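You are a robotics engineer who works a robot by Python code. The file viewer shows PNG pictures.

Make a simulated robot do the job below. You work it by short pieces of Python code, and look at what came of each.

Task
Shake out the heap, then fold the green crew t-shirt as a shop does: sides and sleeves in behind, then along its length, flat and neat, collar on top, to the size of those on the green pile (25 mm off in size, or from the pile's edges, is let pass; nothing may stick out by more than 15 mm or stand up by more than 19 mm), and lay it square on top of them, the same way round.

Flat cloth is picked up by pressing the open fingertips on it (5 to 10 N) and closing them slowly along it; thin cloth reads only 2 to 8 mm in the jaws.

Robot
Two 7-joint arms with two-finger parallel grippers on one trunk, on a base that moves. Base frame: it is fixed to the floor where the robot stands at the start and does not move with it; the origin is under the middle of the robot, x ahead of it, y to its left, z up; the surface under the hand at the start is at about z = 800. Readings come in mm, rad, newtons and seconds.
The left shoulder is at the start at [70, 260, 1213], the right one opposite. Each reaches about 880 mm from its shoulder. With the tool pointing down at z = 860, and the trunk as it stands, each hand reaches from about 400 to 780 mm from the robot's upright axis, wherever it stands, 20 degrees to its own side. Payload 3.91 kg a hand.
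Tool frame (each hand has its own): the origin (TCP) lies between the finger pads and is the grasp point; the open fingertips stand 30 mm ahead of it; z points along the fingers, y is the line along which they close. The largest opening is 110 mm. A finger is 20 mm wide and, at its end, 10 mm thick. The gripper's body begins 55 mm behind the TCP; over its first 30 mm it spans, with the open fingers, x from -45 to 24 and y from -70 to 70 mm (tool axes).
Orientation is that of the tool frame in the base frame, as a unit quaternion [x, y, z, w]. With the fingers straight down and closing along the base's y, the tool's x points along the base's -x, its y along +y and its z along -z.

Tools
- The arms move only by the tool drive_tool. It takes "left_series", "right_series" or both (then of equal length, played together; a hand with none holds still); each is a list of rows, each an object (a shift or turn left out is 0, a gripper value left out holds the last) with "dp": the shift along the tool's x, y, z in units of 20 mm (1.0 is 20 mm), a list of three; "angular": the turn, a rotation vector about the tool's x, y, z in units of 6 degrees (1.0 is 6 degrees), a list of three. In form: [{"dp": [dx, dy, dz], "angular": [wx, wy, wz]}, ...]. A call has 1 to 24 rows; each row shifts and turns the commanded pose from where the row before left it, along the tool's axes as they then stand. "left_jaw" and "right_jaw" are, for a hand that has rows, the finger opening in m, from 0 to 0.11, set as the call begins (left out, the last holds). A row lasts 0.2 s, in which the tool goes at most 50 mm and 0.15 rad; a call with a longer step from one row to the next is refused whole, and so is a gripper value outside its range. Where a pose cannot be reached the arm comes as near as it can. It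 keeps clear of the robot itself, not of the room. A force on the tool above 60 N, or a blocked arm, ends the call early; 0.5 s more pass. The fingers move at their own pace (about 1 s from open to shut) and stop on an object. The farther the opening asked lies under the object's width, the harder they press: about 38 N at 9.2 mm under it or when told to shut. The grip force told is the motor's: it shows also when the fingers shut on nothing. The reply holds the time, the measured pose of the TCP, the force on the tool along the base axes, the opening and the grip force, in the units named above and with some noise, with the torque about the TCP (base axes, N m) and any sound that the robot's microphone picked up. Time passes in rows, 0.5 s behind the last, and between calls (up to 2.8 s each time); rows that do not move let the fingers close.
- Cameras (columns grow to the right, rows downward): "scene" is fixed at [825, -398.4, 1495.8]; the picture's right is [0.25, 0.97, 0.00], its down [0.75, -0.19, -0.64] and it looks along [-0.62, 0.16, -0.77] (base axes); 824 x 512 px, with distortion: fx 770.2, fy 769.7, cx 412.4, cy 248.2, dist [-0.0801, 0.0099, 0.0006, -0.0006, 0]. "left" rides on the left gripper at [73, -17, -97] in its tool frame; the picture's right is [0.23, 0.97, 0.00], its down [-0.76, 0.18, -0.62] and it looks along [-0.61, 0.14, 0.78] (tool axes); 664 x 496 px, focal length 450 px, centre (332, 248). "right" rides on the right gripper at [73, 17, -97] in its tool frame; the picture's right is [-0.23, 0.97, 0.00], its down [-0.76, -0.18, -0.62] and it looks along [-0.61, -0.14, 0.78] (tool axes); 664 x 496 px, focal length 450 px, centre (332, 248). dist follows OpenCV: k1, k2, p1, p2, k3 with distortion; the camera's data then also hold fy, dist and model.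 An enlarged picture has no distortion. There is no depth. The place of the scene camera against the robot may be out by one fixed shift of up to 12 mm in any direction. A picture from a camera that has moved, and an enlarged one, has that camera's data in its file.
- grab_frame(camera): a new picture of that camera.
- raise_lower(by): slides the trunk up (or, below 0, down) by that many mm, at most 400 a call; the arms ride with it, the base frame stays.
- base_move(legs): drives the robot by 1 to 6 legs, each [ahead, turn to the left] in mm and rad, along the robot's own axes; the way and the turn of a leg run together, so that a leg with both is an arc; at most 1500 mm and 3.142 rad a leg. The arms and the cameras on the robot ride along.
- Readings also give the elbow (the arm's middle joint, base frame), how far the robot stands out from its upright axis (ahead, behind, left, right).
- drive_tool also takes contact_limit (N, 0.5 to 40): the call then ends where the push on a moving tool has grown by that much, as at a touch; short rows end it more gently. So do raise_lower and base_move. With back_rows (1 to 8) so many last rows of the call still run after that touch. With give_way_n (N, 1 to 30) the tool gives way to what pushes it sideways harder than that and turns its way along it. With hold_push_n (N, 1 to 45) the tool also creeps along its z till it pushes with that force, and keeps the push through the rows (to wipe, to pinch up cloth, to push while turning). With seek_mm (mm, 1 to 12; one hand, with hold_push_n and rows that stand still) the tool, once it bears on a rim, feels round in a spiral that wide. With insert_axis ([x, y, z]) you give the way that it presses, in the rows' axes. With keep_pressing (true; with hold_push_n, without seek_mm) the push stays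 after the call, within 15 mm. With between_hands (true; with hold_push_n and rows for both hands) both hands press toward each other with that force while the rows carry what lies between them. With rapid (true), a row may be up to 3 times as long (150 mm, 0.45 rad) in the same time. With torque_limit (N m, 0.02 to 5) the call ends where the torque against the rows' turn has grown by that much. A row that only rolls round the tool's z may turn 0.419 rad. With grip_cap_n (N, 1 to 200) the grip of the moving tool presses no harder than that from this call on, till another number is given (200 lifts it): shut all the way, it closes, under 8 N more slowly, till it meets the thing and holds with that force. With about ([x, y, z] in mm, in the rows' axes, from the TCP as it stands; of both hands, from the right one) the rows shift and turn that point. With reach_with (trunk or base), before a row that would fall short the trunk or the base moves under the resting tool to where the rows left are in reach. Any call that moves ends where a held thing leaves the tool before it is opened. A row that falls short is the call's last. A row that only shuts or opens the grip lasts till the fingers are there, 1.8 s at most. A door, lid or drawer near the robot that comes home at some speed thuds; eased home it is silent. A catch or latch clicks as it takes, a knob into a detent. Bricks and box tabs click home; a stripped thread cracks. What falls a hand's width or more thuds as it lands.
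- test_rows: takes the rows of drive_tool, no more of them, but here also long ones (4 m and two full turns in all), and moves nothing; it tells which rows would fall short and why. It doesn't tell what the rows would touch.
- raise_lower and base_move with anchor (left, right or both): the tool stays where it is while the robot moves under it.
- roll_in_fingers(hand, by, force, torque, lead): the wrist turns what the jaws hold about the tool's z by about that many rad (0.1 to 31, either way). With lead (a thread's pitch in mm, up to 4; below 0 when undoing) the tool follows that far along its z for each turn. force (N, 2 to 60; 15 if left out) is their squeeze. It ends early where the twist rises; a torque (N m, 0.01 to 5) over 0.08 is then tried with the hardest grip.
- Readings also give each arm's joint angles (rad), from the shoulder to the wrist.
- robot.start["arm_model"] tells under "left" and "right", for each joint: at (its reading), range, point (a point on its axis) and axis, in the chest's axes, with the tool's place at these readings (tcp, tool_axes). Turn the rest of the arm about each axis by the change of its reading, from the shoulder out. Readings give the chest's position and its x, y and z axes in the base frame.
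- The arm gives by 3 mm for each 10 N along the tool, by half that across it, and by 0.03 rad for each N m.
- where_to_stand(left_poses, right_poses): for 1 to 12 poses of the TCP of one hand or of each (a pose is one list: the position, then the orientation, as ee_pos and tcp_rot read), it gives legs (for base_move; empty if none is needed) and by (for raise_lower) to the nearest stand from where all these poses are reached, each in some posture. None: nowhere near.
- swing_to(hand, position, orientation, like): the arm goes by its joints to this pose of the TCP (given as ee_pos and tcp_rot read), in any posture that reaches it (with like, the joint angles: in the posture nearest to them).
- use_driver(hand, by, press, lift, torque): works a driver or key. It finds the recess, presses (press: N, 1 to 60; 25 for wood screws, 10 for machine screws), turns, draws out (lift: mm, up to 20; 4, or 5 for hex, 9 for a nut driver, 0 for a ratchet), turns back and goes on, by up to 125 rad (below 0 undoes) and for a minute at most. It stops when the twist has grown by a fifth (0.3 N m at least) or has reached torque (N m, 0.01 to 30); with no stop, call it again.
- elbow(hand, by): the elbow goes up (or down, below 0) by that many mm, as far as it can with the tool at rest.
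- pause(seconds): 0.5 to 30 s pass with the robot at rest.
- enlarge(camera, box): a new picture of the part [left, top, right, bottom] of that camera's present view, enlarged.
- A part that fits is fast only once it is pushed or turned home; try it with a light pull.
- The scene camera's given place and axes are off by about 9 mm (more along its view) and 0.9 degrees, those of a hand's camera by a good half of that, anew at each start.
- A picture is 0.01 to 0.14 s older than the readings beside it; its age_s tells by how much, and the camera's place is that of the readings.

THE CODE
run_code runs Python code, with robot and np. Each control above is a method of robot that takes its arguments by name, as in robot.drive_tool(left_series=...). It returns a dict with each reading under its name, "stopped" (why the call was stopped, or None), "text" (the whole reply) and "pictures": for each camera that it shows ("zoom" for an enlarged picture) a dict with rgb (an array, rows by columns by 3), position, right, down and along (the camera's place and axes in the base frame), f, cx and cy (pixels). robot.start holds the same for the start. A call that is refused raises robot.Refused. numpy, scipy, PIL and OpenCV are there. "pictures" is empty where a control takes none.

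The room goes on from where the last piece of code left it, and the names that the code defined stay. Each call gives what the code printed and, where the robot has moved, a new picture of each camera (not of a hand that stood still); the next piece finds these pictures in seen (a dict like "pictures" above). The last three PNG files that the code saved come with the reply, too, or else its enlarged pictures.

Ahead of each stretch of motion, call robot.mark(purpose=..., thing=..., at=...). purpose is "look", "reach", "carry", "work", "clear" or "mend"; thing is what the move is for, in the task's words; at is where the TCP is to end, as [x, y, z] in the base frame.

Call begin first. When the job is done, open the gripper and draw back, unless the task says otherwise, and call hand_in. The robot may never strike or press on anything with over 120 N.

Request:
begin()

```text
The code runs in /workdir/runs/start0.
t: 0.0
left_ee_pos: [313.0, -49.2, 1054.5]
left_tcp_rot: [0.0, 1.0, 0.0, 0.0]
left_wrist_force: [0.0, 0.0, 0.0]
left_moment: [0.0, 0.0, 0.0]
left_opening: 110.0
left_finger_force: 0.0
left_joint angles: [2.129, -0.168, -1.689, 2.096, -1.1, 0.365, -2.395]
left_elbow: [384.0, 167.0, 1405.0]
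right_ee_pos: [435.8, -459.0, 1112.7]
right_tcp_rot: [0.0, 1.0, 0.001, 0.0]
right_wrist_force: [0.0, 0.0, 0.0]
right_moment: [0.0, 0.0, 0.0]
right_opening: 110.0
right_finger_force: 0.1
right_joint angles: [-0.419, 2.335, 0.328, 1.967, -1.079, 0.543, 2.398]
right_elbow: [206.0, -526.0, 1447.0]
trunk travel left (down, up): [-723.0, 217.0]
robot x, y, heading: [-0.3, -0.1, -0.001]
stands out: [490.0, 280.0, 320.0, 610.0]
chest position: [0.2, -0.3, 1212.9]
chest axes: [[1.0, 0.0, -0.0001], [0.0, 1.0, 0.0002], [0.0001, -0.0002, 1.0]]
at 0 s; pictures: scene, right, left
```

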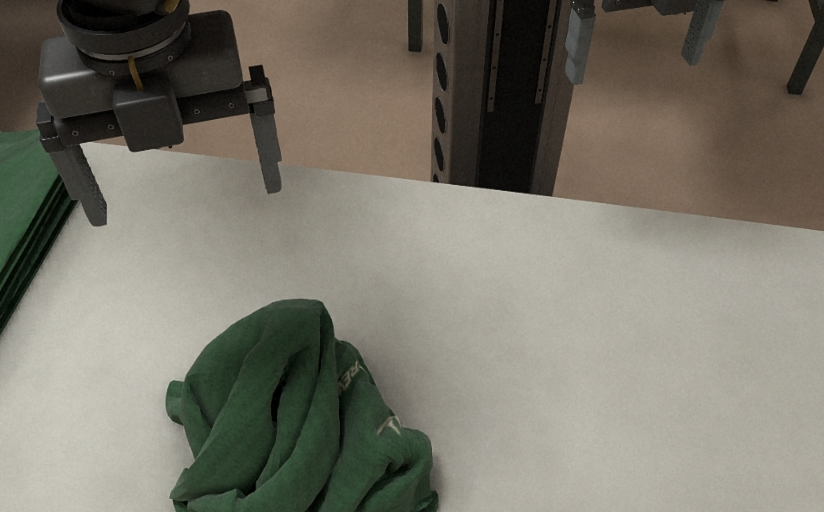

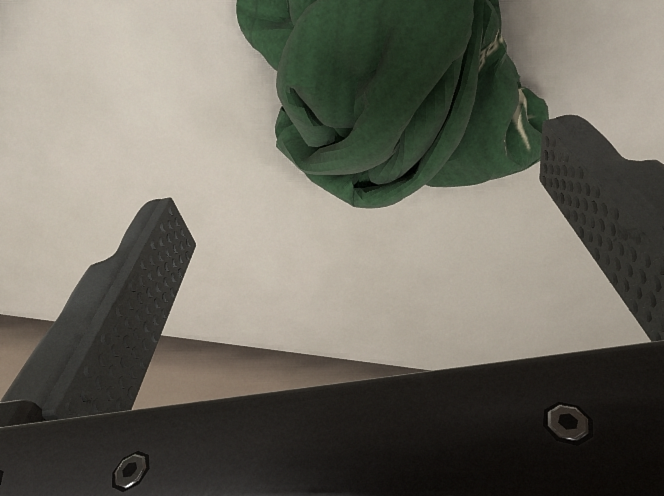

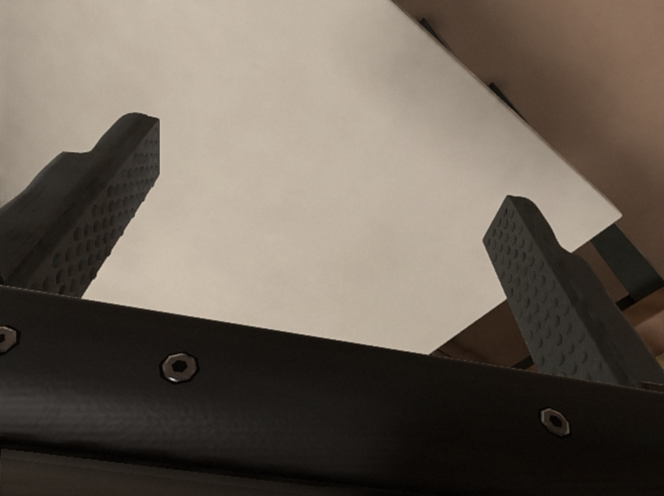

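```python
import numpy as np, json
s=robot.start
for k,v in s.items():
    if k=='pictures':
        for c,p in v.items():
            print(c,{kk:(vv if kk!='rgb' else vv.shape) for kk,vv in p.items()})
    elif k!='text': print(k,v)
print([m for m in dir(robot) if not m.startswith('_')])
```

```text
stopped None
t 0.0
left_ee_pos [313.0, -49.2, 1054.5]
left_tcp_rot [0.0, 1.0, 0.0, 0.0]
left_wrist_force [0.0, 0.0, 0.0]
left_moment [0.0, 0.0, 0.0]
left_opening 110.0
left_finger_force 0.0
left_joint angles [2.129, -0.168, -1.689, 2.096, -1.1, 0.365, -2.395]
left_elbow [384.0, 167.0, 1405.0]
right_ee_pos [435.8, -459.0, 1112.7]
right_tcp_rot [0.0, 1.0, 0.001, 0.0]
right_wrist_force [0.0, 0.0, 0.0]
right_moment [0.0, 0.0, 0.0]
right_opening 110.0
right_finger_force 0.1
right_joint angles [-0.419, 2.335, 0.328, 1.967, -1.079, 0.543, 2.398]
right_elbow [206.0, -526.0, 1447.0]
trunk travel left (down, up) [-723.0, 217.0]
robot x, y, heading [-0.3, -0.1, -0.001]
stands out [490.0, 280.0, 320.0, 610.0]
chest position [0.2, -0.3, 1212.9]
chest axes [[1.0, 0.0, -0.0001], [0.0, 1.0, 0.0002], [0.0001, -0.0002, 1.0]]
scene {'position': array([ 825. , -398.4, 1495.8]), 'right': array([0.25  , 0.9682, 0.    ]), 'down': array([ 0.7473, -0.1929, -0.6358]), 'along': array([-0.6156,  0.1589, -0.7718]), 'f': 770.2, 'cx': 412.4, 'cy': 248.2, 'fy': 769.7, 'dist': array([-0.0801,  0.0099,  0.0006, -0.0006,  0.    ]), 'model': 'radial', 'age_s': 0.018, 'rgb': (512, 824, 3)}
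right {'position': array([ 363.1, -441.8, 1210.1]), 'right': array([0.2253, 0.9743, 0.0021]), 'down': array([ 0.762 , -0.1776,  0.6227]), 'along': array([ 0.607 , -0.1387, -0.7824]), 'f': 450.1, 'cx': 332.0, 'cy': 248.0, 'age_s': 0.049, 'rgb': (496, 664, 3)}
left {'position': array([ 240.2,  -65.4, 1151.2]), 'right': array([-0.2289,  0.9735,  0.0015]), 'down': array([0.7617, 0.1781, 0.6228]), 'along': array([ 0.6061,  0.1437, -0.7823]), 'f': 450.1, 'cx': 332.0, 'cy': 248.0, 'age_s': 0.04, 'rgb': (496, 664, 3)}
arm_model {'left': {'at': [2.12843, -0.16738, -1.69, 2.09614, -1.09886, 0.36495, -2.39372], 'range': [[-1.15192, 2.96706], [-0.40143, 2.56563], [-2.56563, 2.56563], [0.03491, 2.51327], [-1.46608, 1.46608], [-2.00713, 2.00713], [-3.00197, 3.00197]], 'point': [[69.8, 188.1, 0.0], [69.8, 260.4, 0.0], [164.8, 241.6, 59.3], [384.0, 167.1, 191.7], [292.3, -29.8, 104.2], [312.6, -48.6, 31.8], [312.7, -48.6, -23.2]], 'axis': [[0.0, -1.0, 0.0002], [-0.5293, 0.0002, 0.8484], [-0.8366, 0.1664, -0.522], [0.5424, 0.1171, -0.8319], [-0.685, 0.635, -0.3572], [0.6799, 0.7333, 0.0], [-0.0001, 0.0002, 1.0]], 'slides': [False, False, False, False, False, False, False], 'tcp': [312.7, -48.6, -158.2], 'tool_axes': [[-1.0, -0.0002, -0.0001], [-0.0002, 1.0, -0.0002], [0.0001, -0.0002, -1.0]]}, 'right': {'at': [-0.4187, 2.33612, 0.32725, 1.96716, -1.07809, 0.54367, 2.39826], 'range': [[-1.15192, 2.96706], [-0.40143, 2.56563], [-2.56563, 2.56563], [0.03491, 2.51327], [-1.46608, 1.46608], [-2.00713, 2.00713], [-3.00197, 3.00197]], 'point': [[69.8, -187.5, 0.1], [69.8, -259.9, 0.1], [101.8, -341.7, 72.0], [206.1, -525.8, 234.4], [405.8, -431.5, 156.6], [435.4, -458.6, 90.3], [435.4, -458.5, 35.3]], 'axis': [[0.0, -1.0, 0.0002], [-0.9137, 0.0001, 0.4065], [0.2816, -0.721, 0.6331], [-0.0162, 0.6562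, 0.7544], [0.6301, -0.5792, 0.5172], [0.6763, 0.7366, 0.0009], [0.0006, 0.0007, -1.0]], 'slides': [False, False, False, False, False, False, False], 'tcp': [435.5, -458.4, -99.7], 'tool_axes': [[-1.0, -0.0005, -0.0006], [-0.0005, 1.0, 0.0007], [0.0006, 0.0007, -1.0]]}}
['Refused', 'start']
at 0 s; pictures: none, as the robot has not moved
```

```python
import cv2, os
from PIL import Image, ImageDraw
from scipy.spatial.transform import Rotation as Rot
def ray(c,u,v):
    u=np.atleast_1d(np.array(u,float)); v=np.atleast_1d(np.array(v,float))
    fy=c.get('fy',c['f'])
    if 'dist' in c and c['dist'] is not None:
        K=np.array([[c['f'],0,c['cx']],[0,fy,c['cy']],[0,0,1]])
        p=cv2.undistortPoints(np.stack([u,v],-1).reshape(-1,1,2),K,np.array(c['dist'])).reshape(-1,2)
        x,y=p[:,0],p[:,1]
    else:
        x=(u-c['cx'])/c['f']; y=(v-c['cy'])/fy
    return x[:,None]*np.array(c['right'])+y[:,None]*np.array(c['down'])+np.array(c['along'])
def bp(c,u,v,z=800):
    d=ray(c,u,v); P=np.array(c['position'],float)
    t=(z-P[2])/d[:,2]
    r=P+t[:,None]*d
    return r[0] if len(r)==1 else r
def proj(c,X):
    X=np.asarray(X,float); D=X-np.array(c['position'],float)
    zz=D@np.array(c['along']); x=D@np.array(c['right'])/zz; y=D@np.array(c['down'])/zz
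    bad=zz<=1
    if 'dist' in c and c['dist'] is not None:
        k1,k2,p1,p2,k3=c['dist']; r2=x*x+y*y
        bad=bad|(r2>1.5)
        rad=1+k1*r2+k2*r2*r2+k3*r2**3
        x,y=x*rad+2*p1*x*y+p2*(r2+2*x*x), y*rad+p1*(r2+2*y*y)+2*p2*x*y
    u=c['f']*x+c['cx']; v=c.get('fy',c['f'])*y+c['cy']
    u=np.where(bad,-1e4,u); v=np.where(bad,-1e4,v)
    return np.stack([u,v],-1)
def ortho(c,xr=(0,1000),yr=(-1000,500),z=800,s=1.0,grid=100,gain=1.0,name=None):
    # picture: up = +x, left = +y
    xs=np.arange(xr[1],xr[0],-1/s); ys=np.arange(yr[1],yr[0],-1/s)
    X,Y=np.meshgrid(xs,ys,indexing='ij')
    uv=proj(c,np.stack([X,Y,np.full_like(X,z)],-1)).astype(np.float32)
    im=cv2.remap(np.ascontiguousarray(c['rgb']),uv[...,0],uv[...,1],cv2.INTER_LINEAR,borderValue=(0,0,60))
    if gain!=1: im=(255*(im/255.)**(1/gain)).astype(np.uint8)
    if grid: im=addgrid(im,xr,yr,s,grid)
    if name: Image.fromarray(im).save(name)
    return im
def addgrid(im,xr,yr,s,grid):
    ov=im.copy()
    for x in range(int(np.ceil(xr[0]/grid))*grid,int(xr[1])+1,grid):
        r=int(round((xr[1]-x)*s)); cv2.line(ov,(0,r),(im.shape[1],r),(255,255,0),1)
    for y in range(int(np.ceil(yr[0]/grid))*grid,int(yr[1])+1,grid):
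        cc=int(round((yr[1]-y)*s)); cv2.line(ov,(cc,0),(cc,im.shape[0]),(255,255,0),1)
    im=cv2.addWeighted(im,0.75,ov,0.25,0)
    for x in range(int(np.ceil(xr[0]/grid))*grid,int(xr[1])+1,grid):
        r=int(round((xr[1]-x)*s)); cv2.putText(im,str(x),(2,r-2),0,0.4,(255,0,0),1)
    for y in range(int(np.ceil(yr[0]/grid))*grid,int(yr[1])+1,grid):
        cc=int(round((yr[1]-y)*s)); cv2.putText(im,str(y),(cc+2,12),0,0.4,(255,0,0),1)
    return im
P0=robot.start['pictures']
ims=[ortho(P0[k],(0,1100),(-1100,600),s=0.6,gain=1.3,name=f'o_{k}.png') for k in P0]
```

```text
at 0 s; pictures: o_scene.png, o_right.png, o_left.png
```

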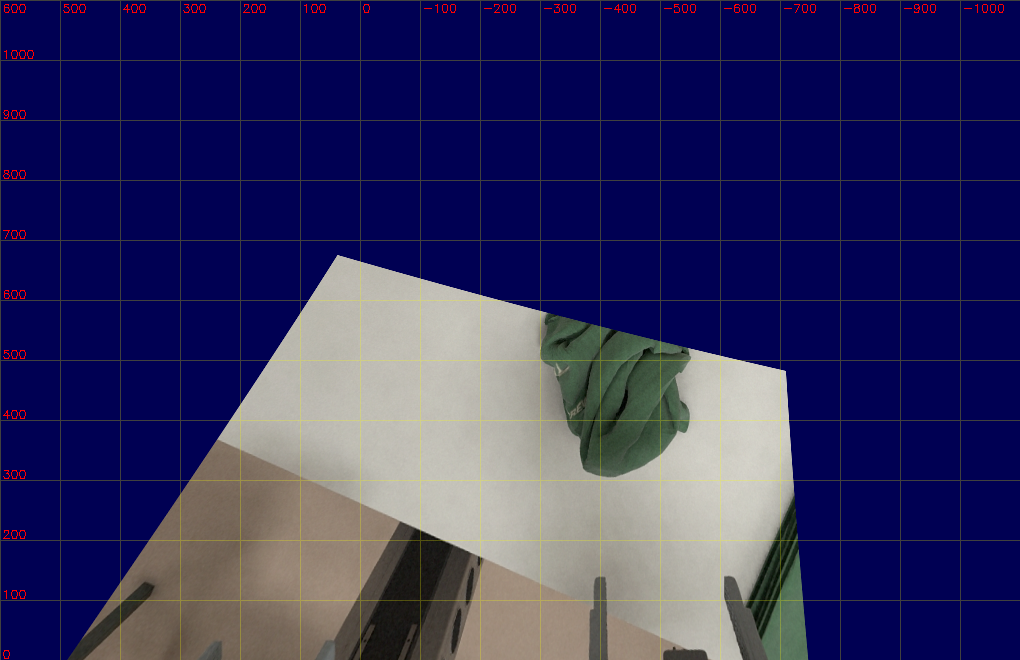

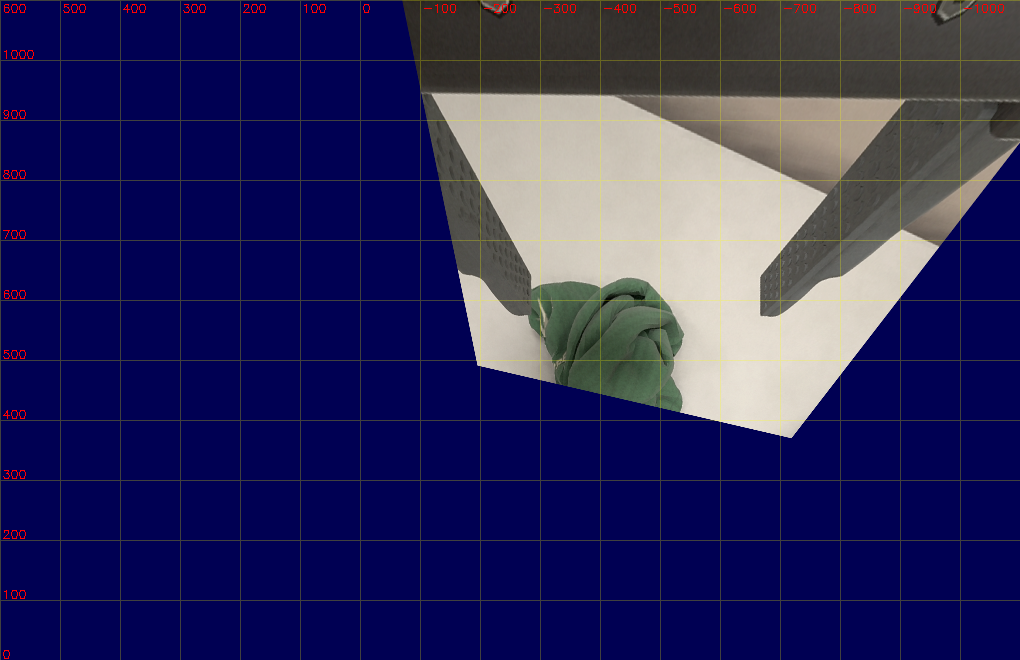

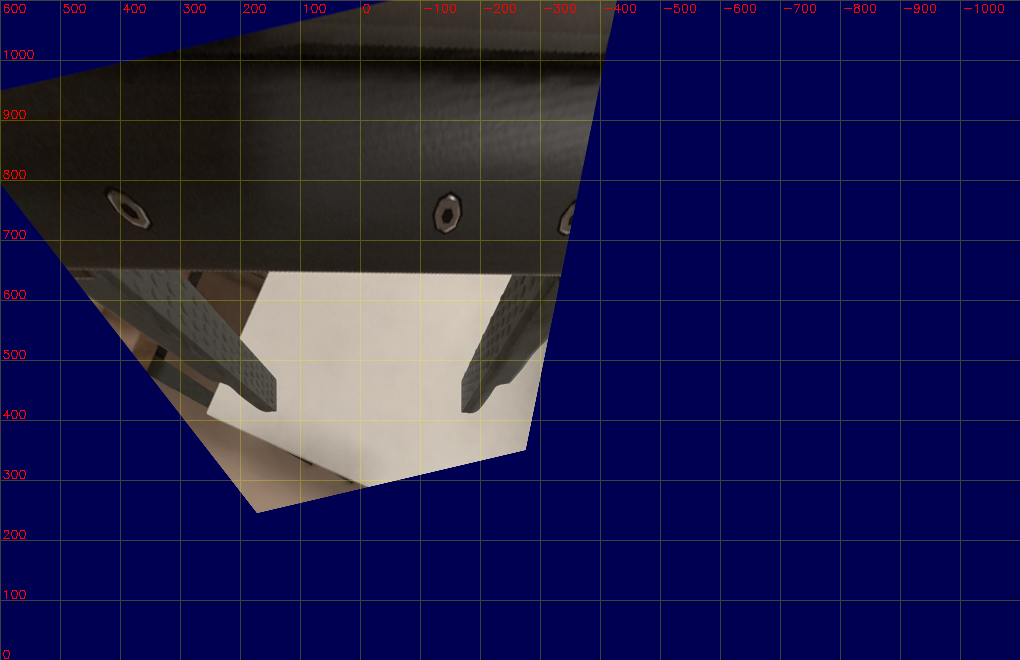

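```python
r=robot.enlarge(camera='scene',box=[140,280,470,512]); z1=r['pictures']['zoom']; Image.fromarray(z1['rgb']).save('a.png')
r=robot.enlarge(camera='scene',box=[0,110,200,350]); z2=r['pictures']['zoom']; Image.fromarray(z2['rgb']).save('b.png')
r=robot.enlarge(camera='right',box=[220,0,570,230]); z3=r['pictures']['zoom']; Image.fromarray(z3['rgb']).save('c.png')
print(r['text']); print(z1['rgb'].shape)
```

```text
1.90 times; it has an f, cx and cy of its own
(511, 824, 3)
at 0 s; pictures: a.png, b.png, c.png
```

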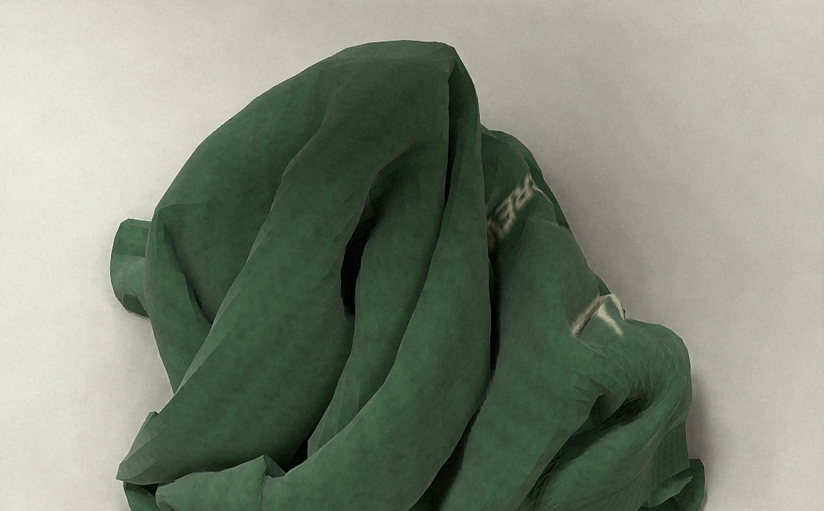

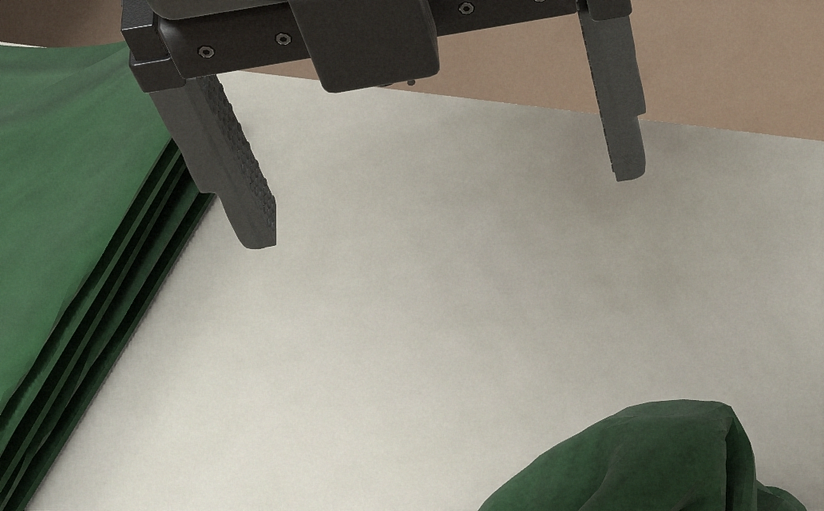

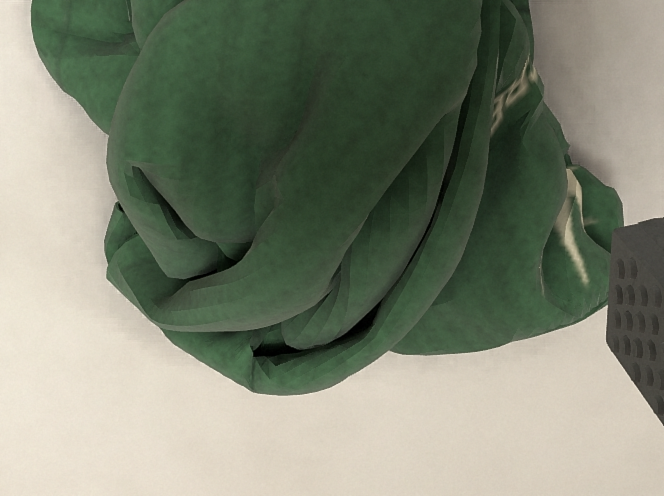

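```python
def edgepts(c,cols,r0,r1,sign):
    im=cv2.GaussianBlur(c['rgb'].astype(np.float32),(0,0),1.0)[...,1]
    out=[]
    for u in cols:
        a,b=r0(u),r1(u); g=sign*np.diff(im[a:b,u]); k=int(np.argmax(g))
        out.append((u,a+k+0.5))
    return np.array(out)
c=P0['scene']; cols=list(range(300,420,10))+list(range(570,820,10))
f=lambda u:int(143+(u-90)*88/734)
e=edgepts(c,cols,lambda u:f(u)-8,lambda u:f(u)+8,1); X=bp(c,e[:,0],e[:,1])
p=np.polyfit(X[:,1],X[:,0],1); print('scene near',np.degrees(np.arctan(p[0])),p[1]*np.cos(np.arctan(p[0])))
c=P0['right']; cols=list(range(170,400,10)); f=lambda u:int(315+u*55/430)
e=edgepts(c,cols,lambda u:f(u)-6,lambda u:f(u)+6,-1); X=bp(c,e[:,0],e[:,1])
p=np.polyfit(X[:,1],X[:,0],1); print('right far',np.degrees(np.arctan(p[0])),p[1]*np.cos(np.arctan(p[0])))
c=P0['left']; X=bp(c,[392,622,432,510],[0,215,354,298]); print(X)
p=np.polyfit(X[:2,1],X[:2,0],1); print('left near',np.degrees(np.arctan(p[0])),p[1]*np.cos(np.arctan(p[0])))
print(np.degrees(np.arctan2(*(X[2]-X[1])[1::-1])))

AM=robot.start['arm_model']
def fk(h,q,full=False):
    m=AM[h]; R=np.eye(3); t=np.zeros(3); pts=[]; axs=[]
    for i in range(7):
        a=np.array(m['axis'][i]); a=a/np.linalg.norm(a); p=np.array(m['point'][i])
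        pts.append(R@p+t); axs.append(R@a)
        Ri=Rot.from_rotvec(a*(q[i]-m['at'][i])).as_matrix()
        t=R@(p-Ri@p)+t; R=R@Ri
    P=R@np.array(m['tcp'])+t; Q=R@np.array(m['tool_axes']).T
    return (P,Q,np.array(pts),np.array(axs)) if full else (P,Q)
for h in ('left','right'):
    P,Q,pts,axs=fk(h,AM[h]['at'],True); print(h,np.round(np.linalg.norm(np.diff(np.vstack([pts,P]),axis=0),axis=1)))
    P,Q,pts,axs=fk(h,np.zeros(7),True); print(np.round(pts),np.round(axs,2),np.round(P),np.round(Q,2))
```

```text
scene near 24.072724793579845 239.21303891475256
right far 24.797045710994492 1031.2400185084773
[[288.85705029 -10.67516608 800.        ]
 [411.24590429 256.44432266 800.        ]
 [646.3121535  156.79154498 800.        ]
 [536.03279125 204.94030597 800.        ]]
left near 24.616312429168755 267.0516450596651
-22.973780953571453
left [ 72. 114. 267. 234.  78.  55. 135.]
[[  70.  188.    0.]
 [  70.  260.   -0.]
 [  70.  260. -114.]
 [ 101.  260. -378.]
 [  70.  260. -611.]
 [  70.  260. -688.]
 [  70.  260. -743.]] [[ 0. -1.  0.]
 [ 1.  0.  0.]
 [-0.  0.  1.]
 [-0. -1.  0.]
 [ 1.  0.  0.]
 [-0. -1.  0.]
 [-0. -0.  1.]] [  70.  260. -878.] [[-1.  0.  0.]
 [ 0.  1.  0.]
 [-0.  0. -1.]]
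right [ 72. 114. 267. 234.  78.  55. 135.]
[[  70. -188.    0.]
 [  70. -260.    0.]
 [  70. -260. -113.]
 [ 101. -260. -378.]
 [  70. -260. -610.]
 [  70. -260. -688.]
 [  70. -260. -743.]] [[ 0. -1.  0.]
 [-1.  0. -0.]
 [ 0. -0. -1.]
 [-0. -1.  0.]
 [-1.  0. -0.]
 [-0. -1.  0.]
 [-0. -0. -1.]] [  70. -260. -878.] [[-1.  0. -0.]
 [ 0.  1. -0.]
 [ 0. -0. -1.]]
at 0 s; pictures: none, as the robot has not moved
```

```python
TH=np.radians(-24.5)
RT=Rot.from_rotvec([0,0,TH]).as_matrix()      # table frame -> base frame
def T2B(p): return np.asarray(p,float)@RT.T
def B2T(p): return np.asarray(p,float)@RT
def camT(c):
    d=dict(c)
    for k in ('position','right','down','along'): d[k]=B2T(c[k])
    return d
R0=np.diag([-1.,1,-1])
def ori(yaw=0,pitch=0,roll=0):
    return Rot.from_euler('z',yaw,degrees=True).as_matrix()@Rot.from_euler('y',-pitch,degrees=True).as_matrix()@R0@Rot.from_euler('z',roll,degrees=True).as_matrix()
S={'r':dict(robot.start)}
def upd(r):
    if 'left_ee_pos' in r: S['r']=r
    return r
def pose(h,r=None):
    r=r or S['r']
    return B2T(r[h+'_ee_pos']), RT.T@Rot.from_quat(r[h+'_tcp_rot']).as_matrix()
def status(r=None):
    r=r or S['r']
    print('t',r['t'],'stopped',r['stopped'])
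    for h in ('left','right'):
        p,R=pose(h,r)
        print(' ',h,np.round(p,1),'z',np.round(R[:,2],2),'y',np.round(R[:,1],2),'open',r[h+'_opening'],'grip',r[h+'_finger_force'],'F',np.round(B2T(r[h+'_wrist_force']),1),'q',np.round(r[h+'_joint angles'],2),'elb',np.round(B2T(r[h+'_elbow'])))
    b=r['robot x, y, heading']; print('  base',np.round(B2T([b[0],b[1],0])[:2],1),round(np.degrees(b[2]-TH),1),'chest z',r['chest position'][2])
def torows(p,R,poses):
    rows=[]
    for (p2,R2) in poses:
        dp=R.T@(np.asarray(p2,float)-p)/20.; w=Rot.from_matrix(R.T@R2).as_rotvec()/np.radians(6)
        rows.append({'dp':[round(float(x),5) for x in dp],'angular':[round(float(x),5) for x in w]}); p,R=np.asarray(p2,float),R2
    return rows
from scipy.interpolate import PchipInterpolator
def mkpath(p,R,wps,smooth=True):
    P=[np.asarray(p,float)]; Rs=[R]
    for w in wps:
        P.append(np.asarray(w[0],float)); Rs.append(Rs[-1] if len(w)<2 or w[1] is None else w[1])
    P=np.array(P); rv=[Rot.from_matrix(Rs[i].T@Rs[i+1]).as_rotvec() for i in range(len(Rs)-1)]
    d=np.array([max(np.linalg.norm(P[i+1]-P[i]),np.linalg.norm(rv[i])*333,1e-3) for i in range(len(rv))])
    s=np.r_[0,np.cumsum(d)]; L=s[-1]; s=s/L
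    fp=PchipInterpolator(s,P) if (smooth and len(P)>2) else (lambda t:np.array([np.interp(t,s,P[:,k]) for k in range(3)]))
    def f(t):
        i=min(np.searchsorted(s,t,side='right')-1,len(rv)-1); a=(t-s[i])/(s[i+1]-s[i])
        return np.array(fp(t)), Rs[i]@Rot.from_rotvec(rv[i]*a).as_matrix()
    return f,L
def timing(n,ease=True):
    w=np.ones(n)
    if ease and n>=4: w[0]=w[-1]=0.5
    if ease and n>=8: w[0]=w[-1]=0.35; w[1]=w[-2]=0.75
    return np.minimum(np.cumsum(w)/w.sum(),1.0)
def plan(left=None,right=None,step=45,smooth=True,ease=True,lim=(49.5,0.148)):
    fs={h:mkpath(*pose(h),w,smooth) for h,w in (('left',left),('right',right)) if w}
    n=max(1,int(np.ceil(max(L for f,L in fs.values())/step)))
    while True:
        ts=timing(n,ease); out={h:torows(*pose(h),[f(t) for t in ts]) for h,(f,L) in fs.items()}
        ok=all(np.linalg.norm(r['dp'])*20<=min(lim[0],step*1.1) and np.linalg.norm(r['angular'])*np.radians(6)<=lim[1] for rs in out.values() for r in rs)
        if ok: return out
        n+=1
def test(left=None,right=None,**k):
    o=plan(left,right,**k); n=len(next(iter(o.values())))
    if n>24:
        fs={h:mkpath(*pose(h),w,k.get('smooth',True)) for h,w in (('left',left),('right',right)) if w}
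        o={h:torows(*pose(h),[f(t) for t in timing(24,False)]) for h,(f,L) in fs.items()}
    r=robot.test_rows(**{h+'_series':v for h,v in o.items()}); print(n,'rows:',r['text']); return r
def drive(o,lj=None,rj=None,hold=0,**kw):
    o={h:v+[{'dp':[0,0,0]}]*hold for h,v in o.items()}
    n=len(next(iter(o.values()))); nc=int(np.ceil(n/24)); per=int(np.ceil(n/nc))
    for i in range(0,n,per):
        a={h+'_series':v[i:i+per] for h,v in o.items()}
        if i==0:
            if lj is not None: a['left_jaw']=lj/1000
            if rj is not None: a['right_jaw']=rj/1000
        r=upd(robot.drive_tool(**a,**kw))
        if r['stopped']: print('STOPPED',r['stopped']); break
    return r
def go(left=None,right=None,lj=None,rj=None,step=45,smooth=True,ease=True,hold=0,**kw):
    return drive(plan(left,right,step,smooth,ease),lj,rj,hold,**kw)
def mark(purpose,thing,at): robot.mark(purpose=purpose,thing=thing,at=[round(float(x),1) for x in T2B(at)])
def grab(cam): return camT(robot.grab_frame(camera=cam)['pictures'][cam])
mark('reach','the heap (green crew t-shirt)',[313,-49,1054])
r=upd(robot.base_move(legs=[[0,float(TH)]])); print(r['text']); status()
```

```text
t: 1.8
left_ee_pos: [265.8, -172.5, 1054.0]
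left_tcp_rot: [0.21, 0.978, 0.0, 0.0]
left_wrist_force: [-0.2, -0.3, 0.4]
left_moment: [0.03, -0.05, 0.01]
left_opening: 110.0
left_finger_force: 0.1
left_joint angles: [2.128, -0.168, -1.689, 2.098, -1.1, 0.363, -2.393]
left_elbow: [419.0, -6.0, 1404.0]
right_ee_pos: [209.5, -597.0, 1113.3]
right_tcp_rot: [0.21, 0.978, 0.0, 0.0]
right_wrist_force: [0.0, 0.0, -0.2]
right_moment: [0.0, 0.0, 0.0]
right_opening: 110.0
right_finger_force: 0.0
right_joint angles: [-0.419, 2.337, 0.328, 1.965, -1.079, 0.545, 2.398]
right_elbow: [-28.0, -564.0, 1447.0]
trunk travel left (down, up): [-723.0, 217.0]
robot x, y, heading: [4.1, -1.0, -0.424]
stands out: [490.0, 280.0, 330.0, 610.0]
chest position: [1.1, 0.4, 1212.9]
chest axes: [[0.9113, -0.4118, -0.0007], [0.4118, 0.9113, -0.0007], [0.0009, 0.0004, 1.0]]
t 1.8 stopped None
  left [ 313.4  -46.7 1054. ] z [ 0.  0. -1.] y [-0.  1.  0.] open 110.0 grip 0.1 F [-0.1 -0.4  0.4] q [ 2.13 -0.17 -1.69  2.1  -1.1   0.36 -2.39] elb [ 384.  168. 1404.]
  right [ 438.2 -456.4 1113.3] z [ 0.  0. -1.] y [-0.  1.  0.] open 110.0 grip 0.0 F [ 0.   0.  -0.2] q [-0.42  2.34  0.33  1.96 -1.08  0.55  2.4 ] elb [ 208. -525. 1447.]
  base [4.1 0.8] 0.2 chest z 1212.9
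at 2 s; pictures: scene, right, left
```

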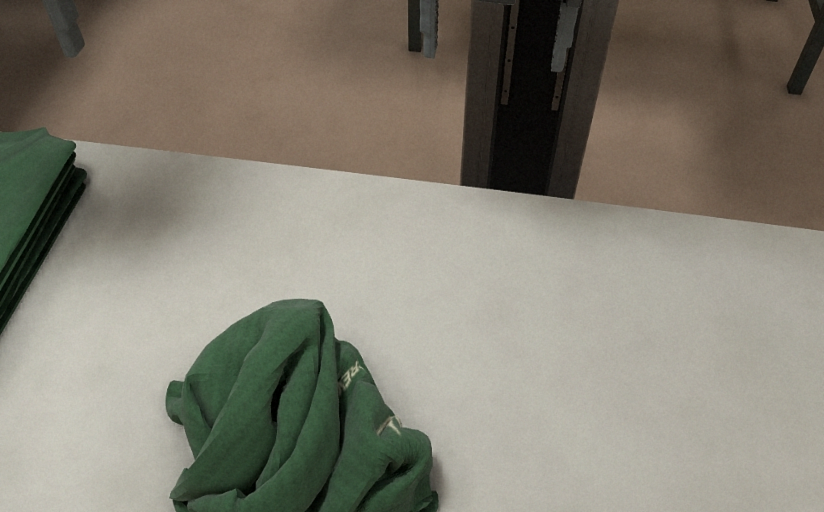

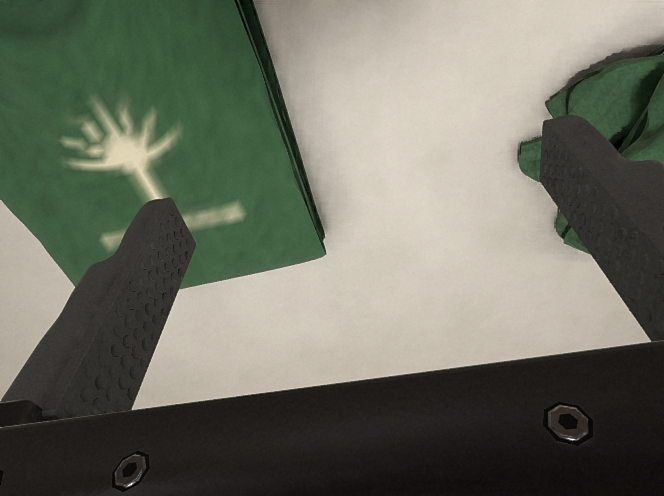

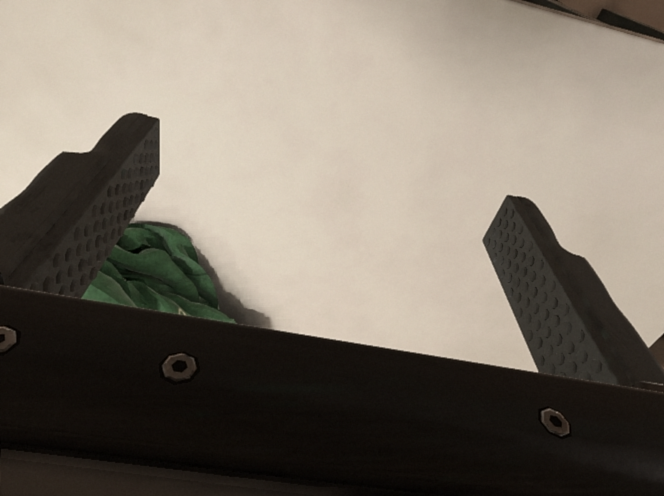

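```python
P1={k:camT(v) for k,v in seen.items()}
P0T={k:camT(v) for k,v in P0.items()}
a=ortho(P1['right'],(200,850),(-950,-400),z=850,s=1.2,gain=1.4); b=ortho(P1['scene'],(200,850),(-950,-400),z=850,s=1.2,gain=1.4)
Image.fromarray(np.hstack([a,b])).save('a.png')
r=robot.enlarge(camera='scene',box=[0,110,130,230]); zs=camT(r['pictures']['zoom']); Image.fromarray((255*(zs['rgb']/255.)**0.6).astype(np.uint8)).save('b.png')
r=robot.enlarge(camera='right',box=[0,0,380,300]); zr=camT(r['pictures']['zoom']); Image.fromarray((255*(zr['rgb']/255.)**0.7).astype(np.uint8)).save('c.png')
```

```text
at 2 s; pictures: a.png, b.png, c.png
```

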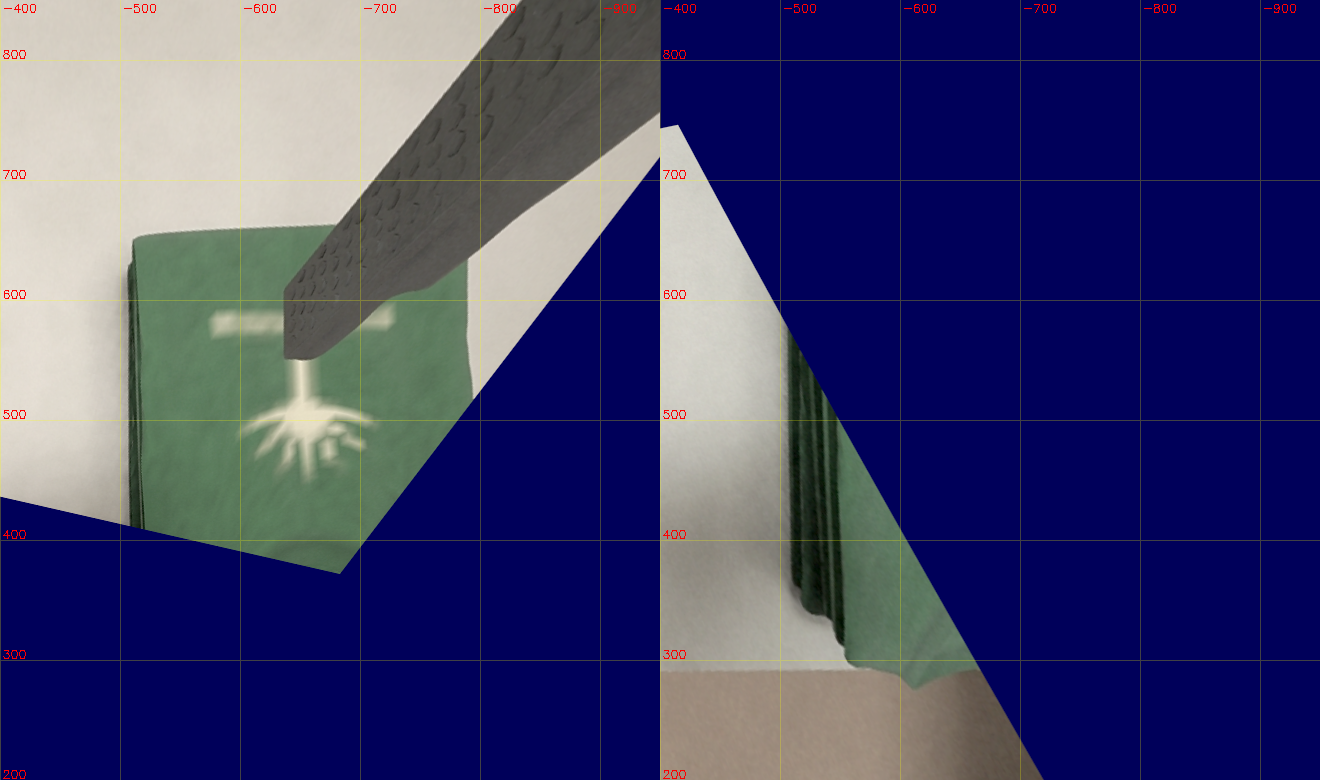

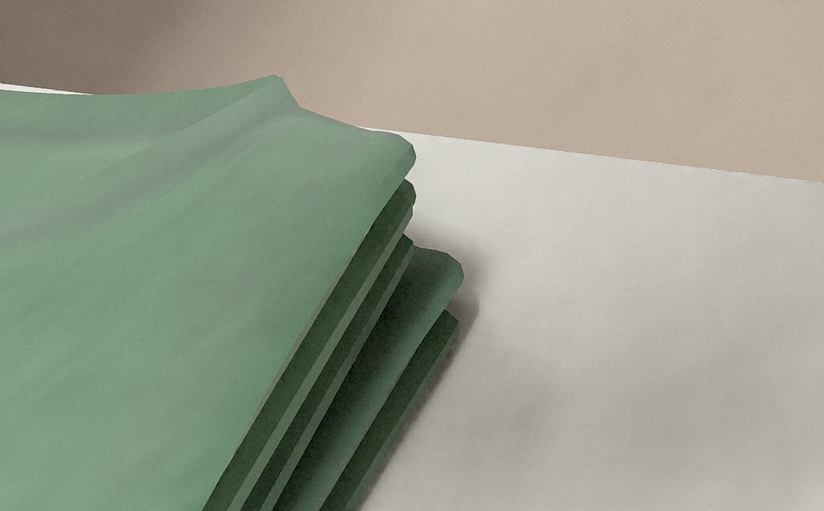

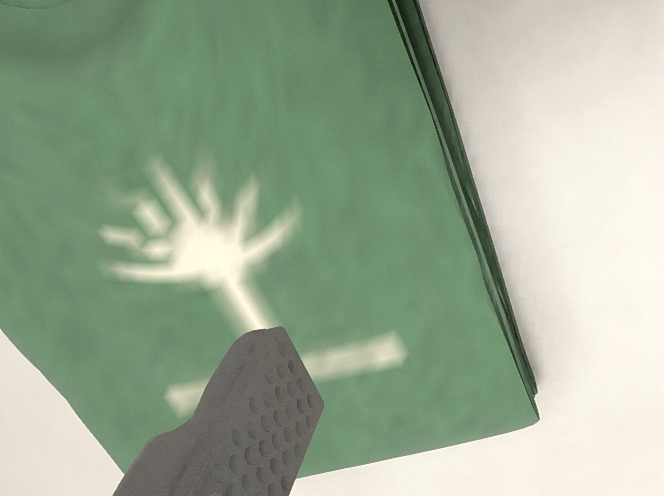

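```python
def bright(im,g=0.6): return (255*(im/255.)**g).astype(np.uint8)
def zoom(cam,box,name=None,g=0.6):
    z=camT(robot.enlarge(camera=cam,box=[int(b) for b in box])['pictures']['zoom'])
    if name: Image.fromarray(bright(z['rgb'],g)).save(name)
    return z
za=zoom('scene',[155,360,335,512],'a.png'); zb=zoom('scene',[290,340,460,512],'b.png'); zc=zoom('left',[70,200,290,340],'c.png')
```

```text
at 2 s; pictures: a.png, b.png, c.png
```

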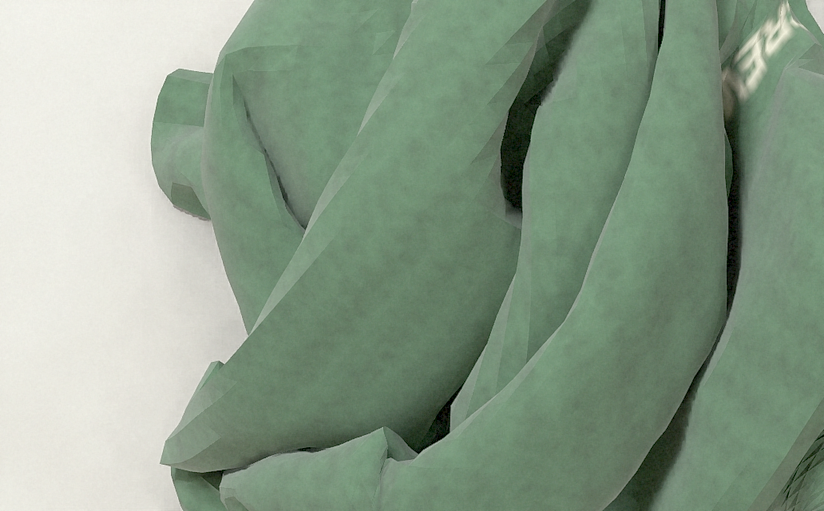

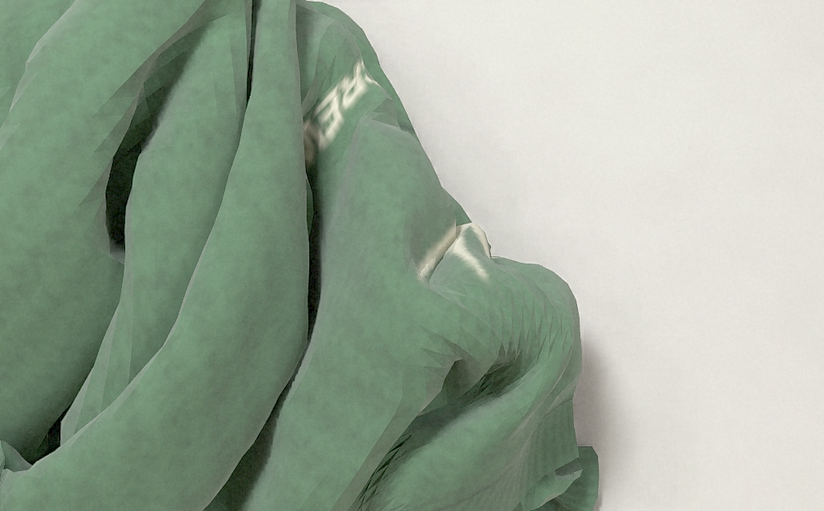

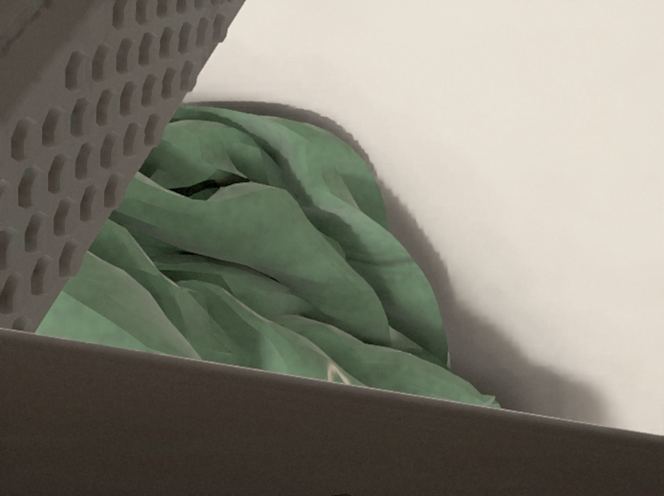

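```python
def tri(obs):
    A=np.zeros((3,3)); b=np.zeros(3); L=[]
    for c,u,v in obs:
        d=ray(c,u,v)[0]; d/=np.linalg.norm(d); M=np.eye(3)-np.outer(d,d); A+=M; b+=M@c['position']; L.append((M,c['position']))
    X=np.linalg.solve(A,b); return np.round(X,1),[round(float(np.linalg.norm(M@(X-p))),1) for M,p in L]
print('logo',tri([(P0T['scene'],392,424),(P0T['right'],523,120)]),'text',tri([(P0T['scene'],352,373),(P0T['right'],491,52)]))
print('collar',bp(P1['scene'],400,478,830))
Image.fromarray(ortho(P1['scene'],(250,800),(-450,200),z=830,s=1.2,gain=1.5)).save('a.png')
wp=[([570,-40,1020],ori(0,0))]
test(left=wp)
mark('reach','the heap (green crew t-shirt), by its collar',[660,-60,850])
go(left=wp,lj=70); status()
```

```text
logo (array([618.1, -88. , 889.6]), [3.3, 3.3]) text (array([ 577.2, -132.5,  893.4]), [3.2, 3.2])
collar [642.91596601 -80.02196015 830.        ]
7 rows: every row is in reach
t 3.7 stopped None
  left [ 570.1  -39.9 1020.1] z [-0. -0. -1.] y [-0.  1. -0.] open 70.0 grip 0.0 F [-0.1 -0.3  0.3] q [ 2.11 -0.31 -2.43  1.25 -0.67  0.78 -3.01] elb [ 385.  128. 1375.]
  right [ 438.3 -456.8 1113.1] z [-0.  0. -1.] y [-0.  1.  0.] open 110.0 grip 0.0 F [-0.1 -0.4  0.2] q [-0.42  2.34  0.33  1.96 -1.08  0.55  2.4 ] elb [ 208. -525. 1447.]
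  base [4.1 0.8] 0.2 chest z 1212.6
at 4 s; pictures: scene, left, a.png
```

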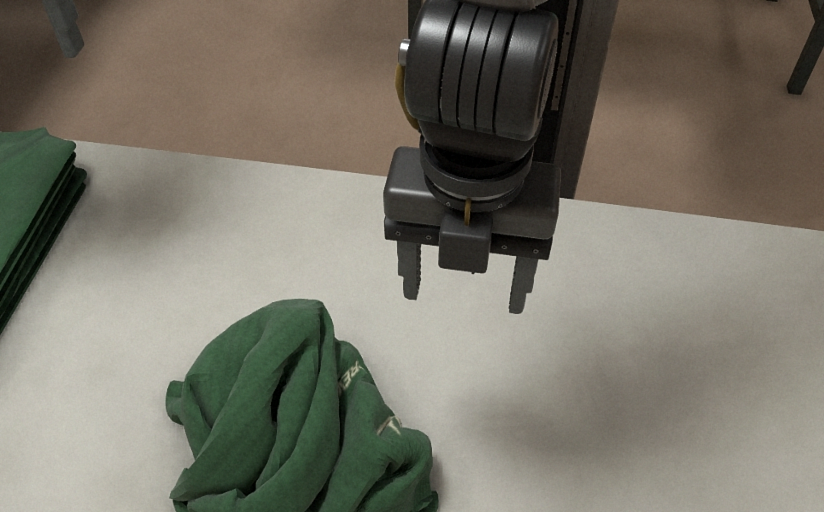

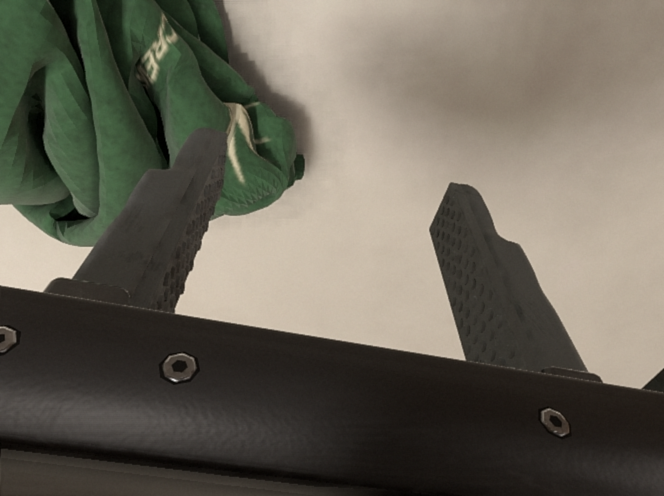

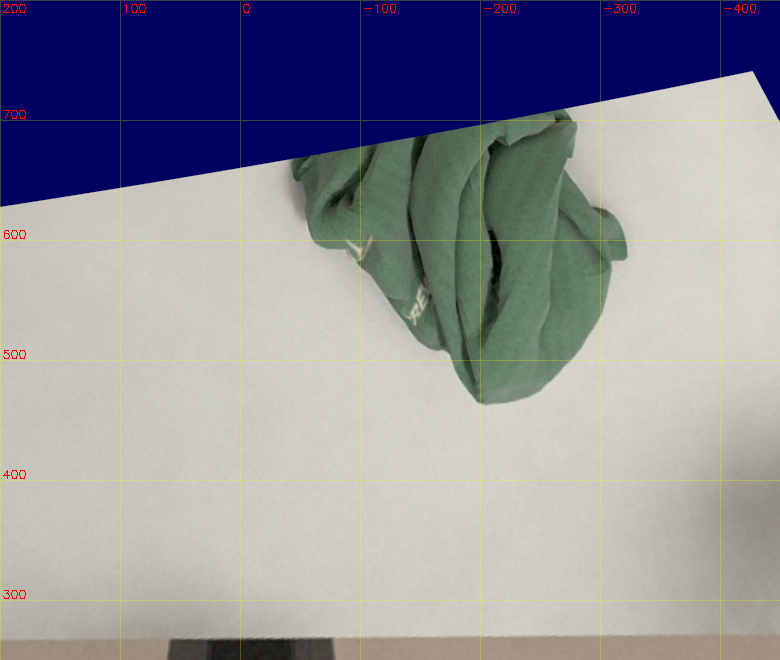

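```python
P2={k:camT(v) for k,v in seen.items()}
def tips(h,r=None):
    r=r or S['r']; p,R=pose(h,r); o=r[h+'_opening']/2+5
    return np.array([p+R@np.array([0,s*o,30]) for s in (-1,1)])
print(proj(P2['scene'],tips('left')), proj(P2['left'],tips('left')))
print('logo',tri([(P2['scene'],392,424),(P2['left'],238,113)]),'text',tri([(P2['scene'],352,373),(P2['left'],161,45)]))
print('tab',tri([(P2['scene'],437,497),(P2['left'],303,165)]))
zl=zoom('left',[120,60,340,240],'a.png'); zs=zoom('scene',[380,240,560,340],'b.png'); print(proj(zs,tips('left')))
zs2=zoom('scene',[350,420,460,512],'c.png')
```

```text
[[414.3780011  311.79666664]
 [514.56825828 325.94091407]] [[203.20603245 159.12157244]
 [444.45868129 208.09339836]]
logo (array([608.1, -89.5, 863.7]), [3.9, 3.9]) text (array([ 574.3, -130.6,  881.4]), [6.4, 6.4])
tab (array([652.7, -42.4, 825.4]), [2.1, 2.1])
[[156.74020299 354.17090691]
 [614.80967918 419.3556988 ]]
at 4 s; pictures: a.png, b.png, c.png
```

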